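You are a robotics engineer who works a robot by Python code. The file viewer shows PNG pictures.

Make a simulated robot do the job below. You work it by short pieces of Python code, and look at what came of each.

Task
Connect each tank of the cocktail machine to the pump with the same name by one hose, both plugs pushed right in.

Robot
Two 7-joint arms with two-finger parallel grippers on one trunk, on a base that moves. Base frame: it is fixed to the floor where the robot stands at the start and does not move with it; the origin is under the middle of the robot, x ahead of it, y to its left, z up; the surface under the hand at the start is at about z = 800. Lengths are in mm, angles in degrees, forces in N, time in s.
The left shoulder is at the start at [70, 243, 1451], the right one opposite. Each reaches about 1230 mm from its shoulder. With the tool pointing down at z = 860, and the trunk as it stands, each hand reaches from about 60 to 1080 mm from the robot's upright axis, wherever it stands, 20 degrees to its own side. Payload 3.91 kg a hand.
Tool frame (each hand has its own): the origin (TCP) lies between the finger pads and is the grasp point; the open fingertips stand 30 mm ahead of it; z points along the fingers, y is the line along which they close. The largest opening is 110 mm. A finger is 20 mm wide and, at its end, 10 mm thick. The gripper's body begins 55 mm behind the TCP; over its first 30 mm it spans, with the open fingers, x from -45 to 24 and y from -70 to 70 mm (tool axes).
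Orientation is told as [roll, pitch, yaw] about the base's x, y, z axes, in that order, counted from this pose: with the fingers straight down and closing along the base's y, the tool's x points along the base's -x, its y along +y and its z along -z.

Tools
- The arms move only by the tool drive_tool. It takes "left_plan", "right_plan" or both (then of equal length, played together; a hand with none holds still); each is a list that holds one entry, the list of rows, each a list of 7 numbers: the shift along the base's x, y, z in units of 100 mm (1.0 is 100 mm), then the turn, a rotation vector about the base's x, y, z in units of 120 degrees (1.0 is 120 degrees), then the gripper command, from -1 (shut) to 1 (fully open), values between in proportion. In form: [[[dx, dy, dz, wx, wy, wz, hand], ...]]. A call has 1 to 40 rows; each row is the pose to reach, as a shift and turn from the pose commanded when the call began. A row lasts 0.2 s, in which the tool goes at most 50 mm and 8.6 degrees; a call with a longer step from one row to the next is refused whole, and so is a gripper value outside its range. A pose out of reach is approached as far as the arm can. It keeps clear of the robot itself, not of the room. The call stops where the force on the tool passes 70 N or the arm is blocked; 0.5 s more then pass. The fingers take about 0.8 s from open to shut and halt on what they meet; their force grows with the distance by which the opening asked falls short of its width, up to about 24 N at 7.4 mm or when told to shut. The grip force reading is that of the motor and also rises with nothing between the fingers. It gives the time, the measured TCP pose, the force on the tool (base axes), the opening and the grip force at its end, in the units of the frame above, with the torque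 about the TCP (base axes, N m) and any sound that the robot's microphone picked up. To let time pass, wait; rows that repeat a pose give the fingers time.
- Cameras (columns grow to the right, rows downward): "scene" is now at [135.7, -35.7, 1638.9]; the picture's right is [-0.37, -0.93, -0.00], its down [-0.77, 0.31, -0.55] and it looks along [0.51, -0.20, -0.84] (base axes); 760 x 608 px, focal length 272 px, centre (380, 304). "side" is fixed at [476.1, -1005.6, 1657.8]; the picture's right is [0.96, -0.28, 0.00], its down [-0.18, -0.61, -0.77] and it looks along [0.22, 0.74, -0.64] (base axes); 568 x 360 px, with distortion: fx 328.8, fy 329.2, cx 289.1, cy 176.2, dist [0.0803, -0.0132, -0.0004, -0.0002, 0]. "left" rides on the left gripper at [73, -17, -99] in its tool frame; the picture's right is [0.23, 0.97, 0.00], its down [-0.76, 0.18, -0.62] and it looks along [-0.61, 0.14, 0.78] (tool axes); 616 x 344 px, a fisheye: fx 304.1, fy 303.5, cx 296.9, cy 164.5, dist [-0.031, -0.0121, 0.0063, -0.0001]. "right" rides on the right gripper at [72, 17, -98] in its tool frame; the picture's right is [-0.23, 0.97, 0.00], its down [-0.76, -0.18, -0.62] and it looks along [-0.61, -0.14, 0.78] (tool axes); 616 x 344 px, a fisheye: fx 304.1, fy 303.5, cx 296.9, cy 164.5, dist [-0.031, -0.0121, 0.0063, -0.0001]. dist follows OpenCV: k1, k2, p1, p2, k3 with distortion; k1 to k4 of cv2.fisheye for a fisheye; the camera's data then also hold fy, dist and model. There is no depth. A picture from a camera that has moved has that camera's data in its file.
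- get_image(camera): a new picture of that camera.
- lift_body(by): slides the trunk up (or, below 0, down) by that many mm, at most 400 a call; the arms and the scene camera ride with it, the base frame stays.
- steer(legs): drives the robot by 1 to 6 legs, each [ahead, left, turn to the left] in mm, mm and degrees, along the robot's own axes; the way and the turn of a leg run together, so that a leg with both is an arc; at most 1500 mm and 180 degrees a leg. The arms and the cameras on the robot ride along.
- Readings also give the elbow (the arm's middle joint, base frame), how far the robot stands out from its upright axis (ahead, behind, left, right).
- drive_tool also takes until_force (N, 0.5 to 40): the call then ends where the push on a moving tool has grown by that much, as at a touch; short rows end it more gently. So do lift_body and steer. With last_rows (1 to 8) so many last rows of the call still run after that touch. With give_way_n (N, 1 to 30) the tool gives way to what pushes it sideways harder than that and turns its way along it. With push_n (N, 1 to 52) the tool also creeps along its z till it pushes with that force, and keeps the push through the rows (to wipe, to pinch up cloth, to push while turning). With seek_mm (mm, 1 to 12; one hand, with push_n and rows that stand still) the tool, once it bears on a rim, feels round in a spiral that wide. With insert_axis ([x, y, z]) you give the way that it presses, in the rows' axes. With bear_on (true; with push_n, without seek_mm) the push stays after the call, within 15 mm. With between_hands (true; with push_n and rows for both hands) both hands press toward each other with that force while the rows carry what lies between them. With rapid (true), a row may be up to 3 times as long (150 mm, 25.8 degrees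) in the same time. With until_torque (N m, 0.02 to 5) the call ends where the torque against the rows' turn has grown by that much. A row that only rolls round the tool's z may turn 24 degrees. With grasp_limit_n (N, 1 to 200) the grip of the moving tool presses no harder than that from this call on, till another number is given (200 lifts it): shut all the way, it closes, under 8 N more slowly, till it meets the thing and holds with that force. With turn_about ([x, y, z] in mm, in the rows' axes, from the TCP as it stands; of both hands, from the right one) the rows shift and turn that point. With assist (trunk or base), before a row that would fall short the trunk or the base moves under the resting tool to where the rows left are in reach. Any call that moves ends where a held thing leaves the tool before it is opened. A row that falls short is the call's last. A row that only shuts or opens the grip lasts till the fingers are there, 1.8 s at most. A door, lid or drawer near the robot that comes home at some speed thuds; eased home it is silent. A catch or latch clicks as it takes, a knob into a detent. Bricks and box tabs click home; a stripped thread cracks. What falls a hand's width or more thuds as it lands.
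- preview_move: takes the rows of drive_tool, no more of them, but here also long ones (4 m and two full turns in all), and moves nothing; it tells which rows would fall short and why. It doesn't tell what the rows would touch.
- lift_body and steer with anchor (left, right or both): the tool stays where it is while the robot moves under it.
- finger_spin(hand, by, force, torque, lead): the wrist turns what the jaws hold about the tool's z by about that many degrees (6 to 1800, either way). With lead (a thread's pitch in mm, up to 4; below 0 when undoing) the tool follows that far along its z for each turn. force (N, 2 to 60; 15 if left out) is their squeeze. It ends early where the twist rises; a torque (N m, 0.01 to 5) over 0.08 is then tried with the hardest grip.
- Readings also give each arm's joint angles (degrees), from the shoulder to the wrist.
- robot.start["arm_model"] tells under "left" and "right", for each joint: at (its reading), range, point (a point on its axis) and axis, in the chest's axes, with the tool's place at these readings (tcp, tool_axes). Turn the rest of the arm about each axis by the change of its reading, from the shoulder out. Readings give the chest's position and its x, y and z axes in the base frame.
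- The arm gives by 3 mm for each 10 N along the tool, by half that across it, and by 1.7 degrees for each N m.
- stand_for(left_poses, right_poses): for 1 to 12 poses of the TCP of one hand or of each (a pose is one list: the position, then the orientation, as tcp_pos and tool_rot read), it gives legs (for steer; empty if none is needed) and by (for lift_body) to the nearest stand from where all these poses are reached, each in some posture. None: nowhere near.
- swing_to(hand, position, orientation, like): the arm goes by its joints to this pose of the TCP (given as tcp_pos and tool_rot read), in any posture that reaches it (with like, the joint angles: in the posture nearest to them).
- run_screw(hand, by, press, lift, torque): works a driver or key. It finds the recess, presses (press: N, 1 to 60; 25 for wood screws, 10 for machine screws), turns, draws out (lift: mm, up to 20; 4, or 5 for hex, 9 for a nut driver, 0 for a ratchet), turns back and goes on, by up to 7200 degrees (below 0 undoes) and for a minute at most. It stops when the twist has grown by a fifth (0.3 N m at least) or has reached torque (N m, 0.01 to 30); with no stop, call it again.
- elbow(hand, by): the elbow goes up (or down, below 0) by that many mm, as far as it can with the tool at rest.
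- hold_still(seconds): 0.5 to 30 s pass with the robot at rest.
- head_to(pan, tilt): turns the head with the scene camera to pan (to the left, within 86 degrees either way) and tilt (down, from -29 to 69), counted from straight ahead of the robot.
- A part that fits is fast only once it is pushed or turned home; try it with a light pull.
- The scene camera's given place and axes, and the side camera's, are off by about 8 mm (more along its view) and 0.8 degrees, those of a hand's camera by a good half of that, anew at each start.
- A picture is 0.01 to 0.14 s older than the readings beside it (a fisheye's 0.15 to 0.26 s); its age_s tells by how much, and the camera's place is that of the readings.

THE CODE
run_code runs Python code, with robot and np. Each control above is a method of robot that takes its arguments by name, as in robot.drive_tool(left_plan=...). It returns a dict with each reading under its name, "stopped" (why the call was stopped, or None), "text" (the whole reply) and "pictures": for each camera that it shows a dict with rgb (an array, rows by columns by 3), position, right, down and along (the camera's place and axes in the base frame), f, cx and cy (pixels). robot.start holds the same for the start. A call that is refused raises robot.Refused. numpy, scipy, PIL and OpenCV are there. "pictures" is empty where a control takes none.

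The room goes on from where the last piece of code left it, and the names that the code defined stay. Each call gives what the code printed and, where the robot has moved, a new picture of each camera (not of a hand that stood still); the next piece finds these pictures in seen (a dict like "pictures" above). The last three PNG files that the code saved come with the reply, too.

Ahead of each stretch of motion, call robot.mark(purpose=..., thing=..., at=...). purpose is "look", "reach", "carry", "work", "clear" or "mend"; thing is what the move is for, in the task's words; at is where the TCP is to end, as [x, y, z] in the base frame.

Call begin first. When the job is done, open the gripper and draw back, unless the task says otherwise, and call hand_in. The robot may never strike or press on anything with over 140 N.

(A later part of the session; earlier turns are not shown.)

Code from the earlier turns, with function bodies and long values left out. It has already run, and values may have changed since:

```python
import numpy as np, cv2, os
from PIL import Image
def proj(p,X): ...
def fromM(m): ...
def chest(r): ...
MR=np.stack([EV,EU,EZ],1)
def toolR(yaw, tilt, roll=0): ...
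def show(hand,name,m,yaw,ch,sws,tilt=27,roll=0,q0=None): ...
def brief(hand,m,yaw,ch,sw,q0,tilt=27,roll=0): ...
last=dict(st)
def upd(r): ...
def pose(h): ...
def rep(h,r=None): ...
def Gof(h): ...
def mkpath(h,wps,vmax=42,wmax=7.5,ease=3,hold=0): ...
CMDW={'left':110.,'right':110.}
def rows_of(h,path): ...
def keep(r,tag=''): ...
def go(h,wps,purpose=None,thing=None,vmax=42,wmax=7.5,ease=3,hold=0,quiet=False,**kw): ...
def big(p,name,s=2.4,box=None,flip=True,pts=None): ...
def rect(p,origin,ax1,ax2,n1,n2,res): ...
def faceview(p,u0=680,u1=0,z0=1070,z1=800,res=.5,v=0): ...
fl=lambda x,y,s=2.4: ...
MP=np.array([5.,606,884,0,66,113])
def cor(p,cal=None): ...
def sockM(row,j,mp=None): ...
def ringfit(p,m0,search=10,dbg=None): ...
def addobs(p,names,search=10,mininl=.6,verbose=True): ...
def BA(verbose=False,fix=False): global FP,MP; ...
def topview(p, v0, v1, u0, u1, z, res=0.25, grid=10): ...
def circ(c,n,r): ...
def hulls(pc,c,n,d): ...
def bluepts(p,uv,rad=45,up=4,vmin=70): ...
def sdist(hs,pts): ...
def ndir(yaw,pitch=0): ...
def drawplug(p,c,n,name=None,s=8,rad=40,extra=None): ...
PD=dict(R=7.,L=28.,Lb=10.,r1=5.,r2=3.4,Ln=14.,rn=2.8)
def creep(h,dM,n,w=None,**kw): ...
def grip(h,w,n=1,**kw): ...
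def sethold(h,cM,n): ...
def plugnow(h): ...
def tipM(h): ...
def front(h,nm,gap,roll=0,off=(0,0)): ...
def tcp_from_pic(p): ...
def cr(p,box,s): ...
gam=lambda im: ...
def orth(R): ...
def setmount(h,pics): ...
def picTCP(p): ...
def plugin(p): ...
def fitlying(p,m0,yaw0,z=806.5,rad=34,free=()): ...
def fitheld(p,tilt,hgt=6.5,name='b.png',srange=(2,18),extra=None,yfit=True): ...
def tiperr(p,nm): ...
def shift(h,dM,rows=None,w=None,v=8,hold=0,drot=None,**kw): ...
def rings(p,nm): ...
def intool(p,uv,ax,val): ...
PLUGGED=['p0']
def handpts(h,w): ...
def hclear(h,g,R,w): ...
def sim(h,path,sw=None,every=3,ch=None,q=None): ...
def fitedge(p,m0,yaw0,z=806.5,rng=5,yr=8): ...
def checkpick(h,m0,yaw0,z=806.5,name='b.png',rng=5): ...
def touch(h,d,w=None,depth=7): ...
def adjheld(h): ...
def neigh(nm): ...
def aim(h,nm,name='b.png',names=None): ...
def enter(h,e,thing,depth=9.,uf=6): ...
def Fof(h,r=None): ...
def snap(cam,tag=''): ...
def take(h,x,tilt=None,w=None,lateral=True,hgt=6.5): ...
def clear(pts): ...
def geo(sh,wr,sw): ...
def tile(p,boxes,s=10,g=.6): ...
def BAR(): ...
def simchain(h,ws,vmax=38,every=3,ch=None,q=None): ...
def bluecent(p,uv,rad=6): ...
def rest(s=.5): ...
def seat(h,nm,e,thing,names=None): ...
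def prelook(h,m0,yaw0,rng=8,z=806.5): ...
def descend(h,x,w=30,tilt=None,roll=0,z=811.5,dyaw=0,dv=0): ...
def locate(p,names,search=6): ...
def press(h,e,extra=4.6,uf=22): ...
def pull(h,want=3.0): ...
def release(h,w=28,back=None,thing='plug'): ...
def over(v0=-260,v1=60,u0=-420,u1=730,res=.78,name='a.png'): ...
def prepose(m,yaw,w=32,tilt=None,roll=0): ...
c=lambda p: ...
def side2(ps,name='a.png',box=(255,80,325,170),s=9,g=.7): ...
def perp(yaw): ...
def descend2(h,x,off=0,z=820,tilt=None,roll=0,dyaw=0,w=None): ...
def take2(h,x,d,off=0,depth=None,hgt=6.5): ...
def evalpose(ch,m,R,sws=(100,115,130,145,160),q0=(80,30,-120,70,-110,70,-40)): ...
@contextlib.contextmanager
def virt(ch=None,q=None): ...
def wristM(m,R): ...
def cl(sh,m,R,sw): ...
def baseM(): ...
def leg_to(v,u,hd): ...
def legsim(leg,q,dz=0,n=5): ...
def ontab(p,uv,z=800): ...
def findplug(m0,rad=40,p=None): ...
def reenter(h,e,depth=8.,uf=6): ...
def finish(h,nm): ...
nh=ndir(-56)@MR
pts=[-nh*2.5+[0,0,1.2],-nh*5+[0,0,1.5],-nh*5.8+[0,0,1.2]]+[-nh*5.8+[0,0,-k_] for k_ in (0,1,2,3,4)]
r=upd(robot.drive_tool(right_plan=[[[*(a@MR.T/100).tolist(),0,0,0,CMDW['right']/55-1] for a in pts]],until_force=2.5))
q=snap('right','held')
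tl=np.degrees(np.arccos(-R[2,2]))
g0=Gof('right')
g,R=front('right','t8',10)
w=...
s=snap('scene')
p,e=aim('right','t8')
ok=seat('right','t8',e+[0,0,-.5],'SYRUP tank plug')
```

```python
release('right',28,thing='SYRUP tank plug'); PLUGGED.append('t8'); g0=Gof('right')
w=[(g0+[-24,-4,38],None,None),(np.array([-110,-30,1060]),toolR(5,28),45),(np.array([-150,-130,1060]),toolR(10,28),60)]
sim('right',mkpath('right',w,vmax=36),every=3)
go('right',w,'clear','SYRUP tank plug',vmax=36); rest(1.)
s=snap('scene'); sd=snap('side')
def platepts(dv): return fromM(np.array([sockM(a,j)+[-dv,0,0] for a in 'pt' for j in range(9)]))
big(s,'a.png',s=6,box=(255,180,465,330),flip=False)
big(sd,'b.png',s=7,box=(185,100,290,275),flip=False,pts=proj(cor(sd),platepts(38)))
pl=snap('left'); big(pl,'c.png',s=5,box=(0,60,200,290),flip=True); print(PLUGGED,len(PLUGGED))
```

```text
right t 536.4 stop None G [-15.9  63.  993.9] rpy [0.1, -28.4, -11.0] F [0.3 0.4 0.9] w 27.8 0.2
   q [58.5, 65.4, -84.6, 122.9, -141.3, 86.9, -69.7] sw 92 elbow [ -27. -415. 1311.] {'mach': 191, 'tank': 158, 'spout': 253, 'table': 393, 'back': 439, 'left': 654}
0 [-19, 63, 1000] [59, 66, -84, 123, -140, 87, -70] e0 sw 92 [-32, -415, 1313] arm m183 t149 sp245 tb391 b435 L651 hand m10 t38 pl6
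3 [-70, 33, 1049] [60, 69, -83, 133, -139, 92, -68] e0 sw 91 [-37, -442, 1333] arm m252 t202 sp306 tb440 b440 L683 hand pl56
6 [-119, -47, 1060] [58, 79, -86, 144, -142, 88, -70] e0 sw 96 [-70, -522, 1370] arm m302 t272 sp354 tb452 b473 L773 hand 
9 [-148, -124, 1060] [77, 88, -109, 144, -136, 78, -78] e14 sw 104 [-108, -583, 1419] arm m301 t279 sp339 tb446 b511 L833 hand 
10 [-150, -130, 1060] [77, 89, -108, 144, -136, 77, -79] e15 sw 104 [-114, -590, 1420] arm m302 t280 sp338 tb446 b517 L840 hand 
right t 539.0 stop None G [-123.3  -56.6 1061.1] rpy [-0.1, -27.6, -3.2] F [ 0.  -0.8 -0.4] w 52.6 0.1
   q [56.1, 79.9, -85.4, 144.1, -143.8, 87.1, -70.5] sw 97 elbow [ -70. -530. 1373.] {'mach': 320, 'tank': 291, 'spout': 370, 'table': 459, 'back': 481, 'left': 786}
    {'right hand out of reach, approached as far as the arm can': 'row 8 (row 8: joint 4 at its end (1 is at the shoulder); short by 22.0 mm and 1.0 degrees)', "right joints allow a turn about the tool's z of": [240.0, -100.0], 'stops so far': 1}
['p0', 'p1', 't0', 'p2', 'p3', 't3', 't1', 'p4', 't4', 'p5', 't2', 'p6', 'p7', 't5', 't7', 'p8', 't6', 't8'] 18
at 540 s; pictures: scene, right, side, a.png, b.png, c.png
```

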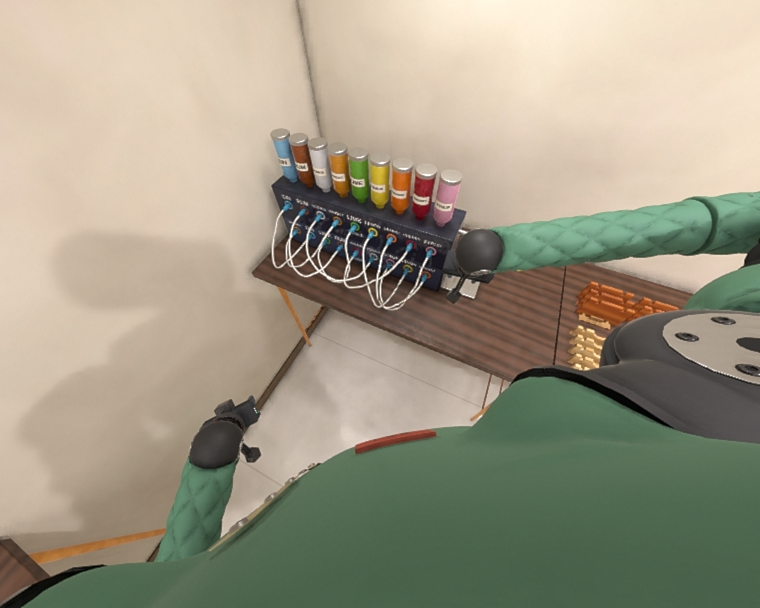

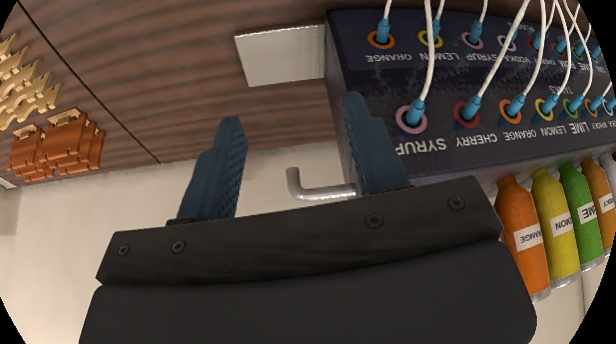

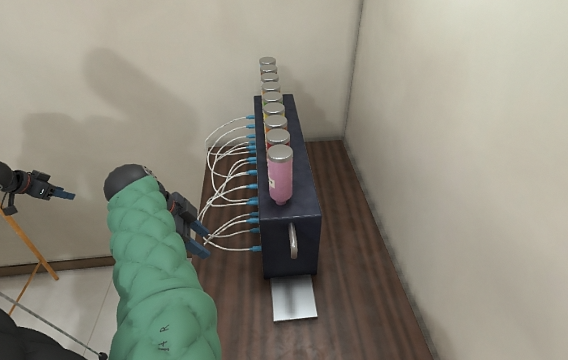

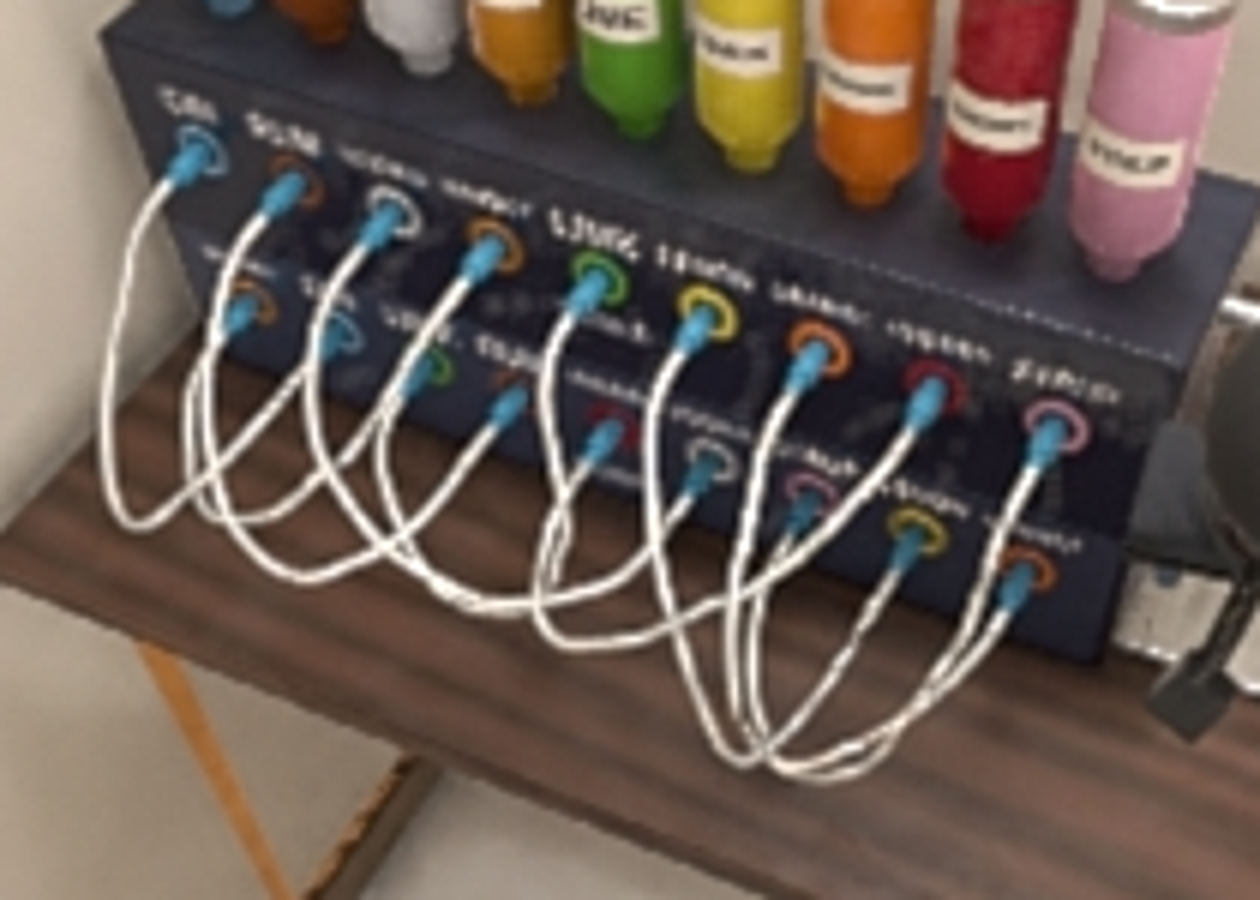

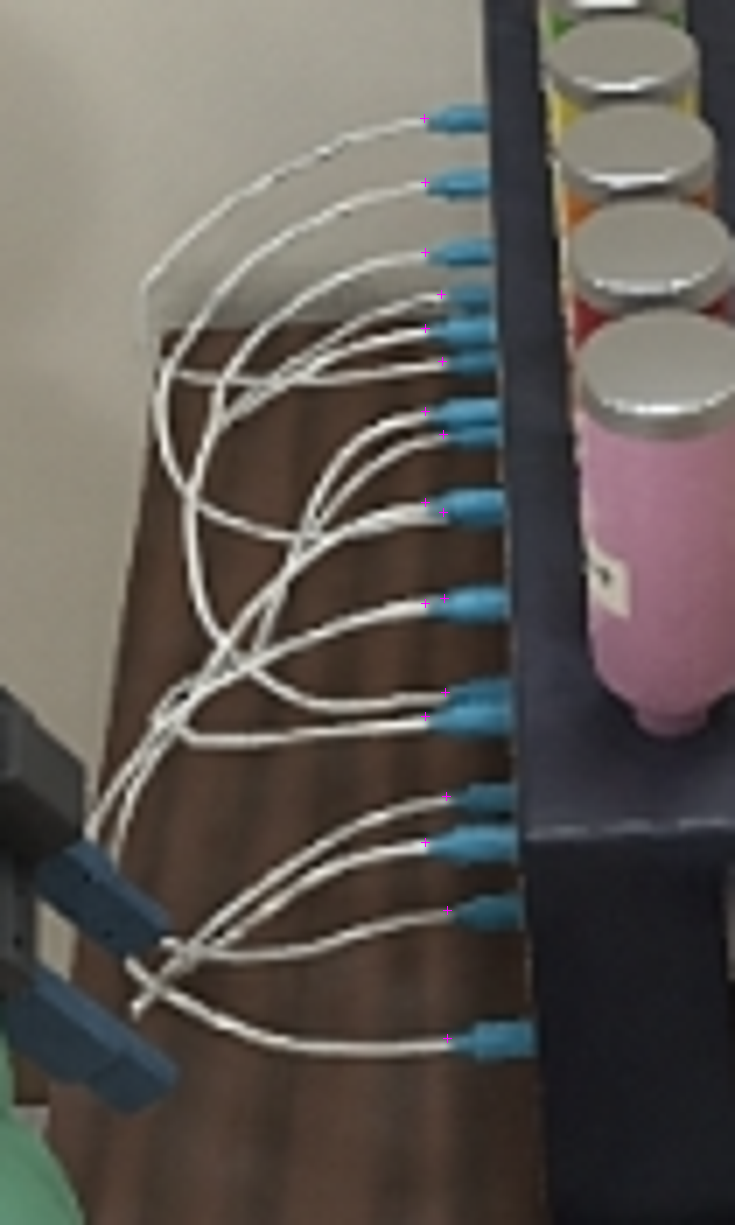

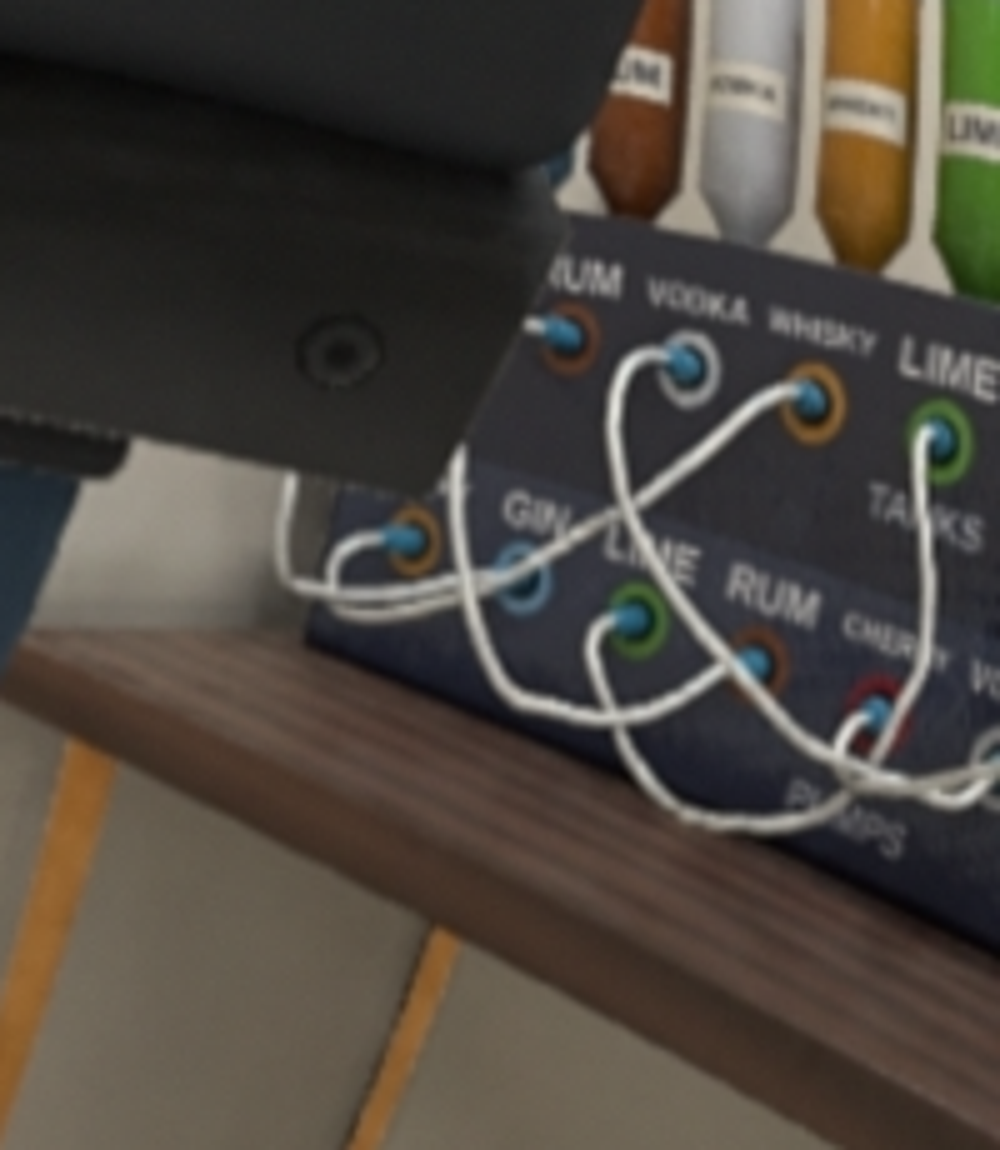

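```python
p=snap('right','final'); locate(p,['t8','t7','t6','p8','p7']); nn=ndir(MP[3]); print(PD)
ims=[]
for nm in ['t8','t7','t6','t5','p8','p7']:
    c=fromM(sockM(nm[0],int(nm[1])))-nn*PD['L']/2
    drawplug(p,c,nn,'tmp.png',s=9,rad=22); ims.append(np.array(Image.open('tmp.png')))
Image.fromarray(np.concatenate([np.concatenate(ims[:3],1),np.concatenate(ims[3:],1)],0)).save('a.png')
print(last['right_grip_width'],last['left_grip_width'],Fof('right'),Fof('left'))
```

```text
rings ['t8', 't7', 't6', 'p8', 'p7'] fit [ 1.86 -1.19 -0.64  0.1  -0.09 -0.  ] rms 0.05
{'R': 6.5, 'L': 26.0, 'Lb': 10.0, 'r1': 4.7, 'r2': 3.2, 'Ln': 14.0, 'rn': 2.7}
52.6 49.7 [ 0.  -0.2  0.6] [-0.4  0.4 -0.6]
at 540 s; pictures: tmp.png, a.png
```

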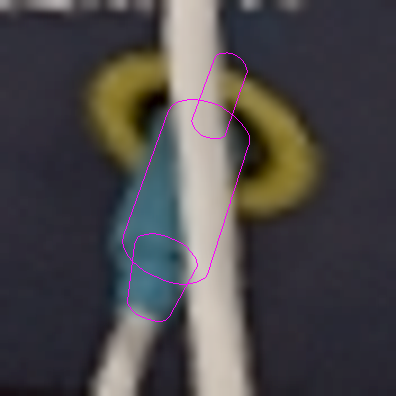

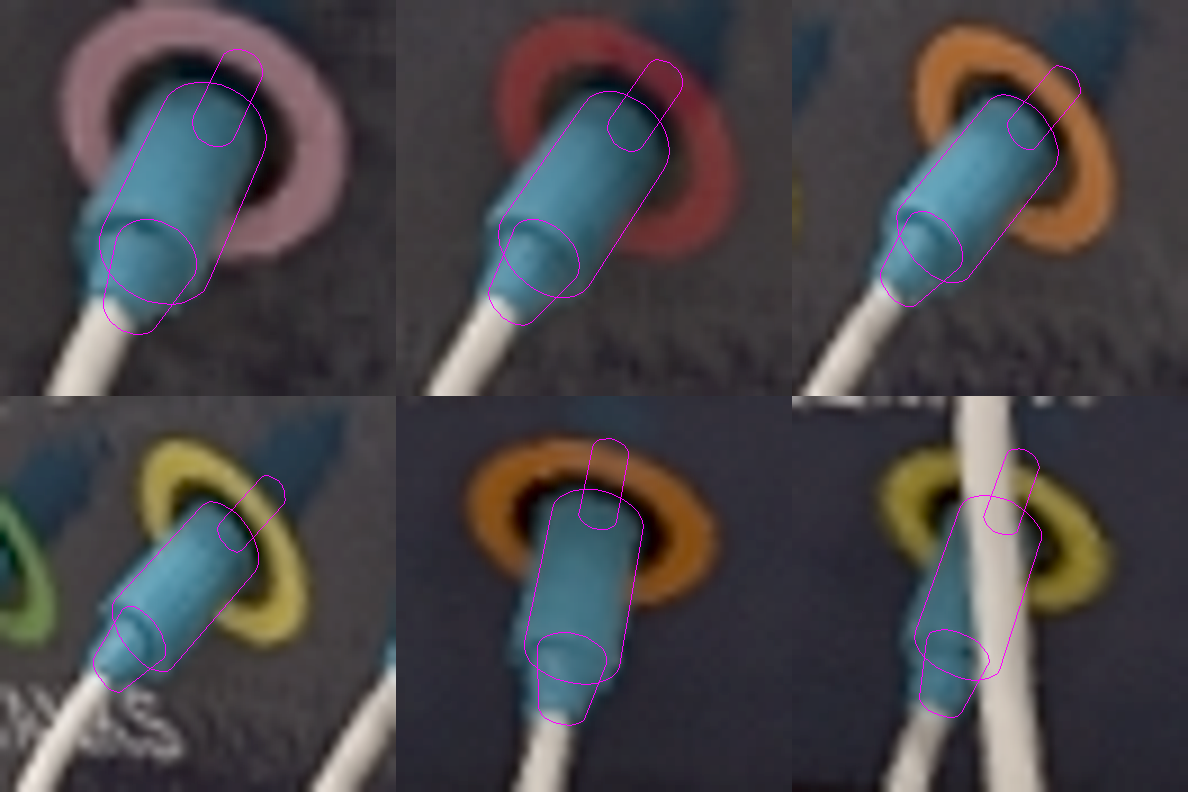

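Request:
hand_in()

```text
Handed in.
```

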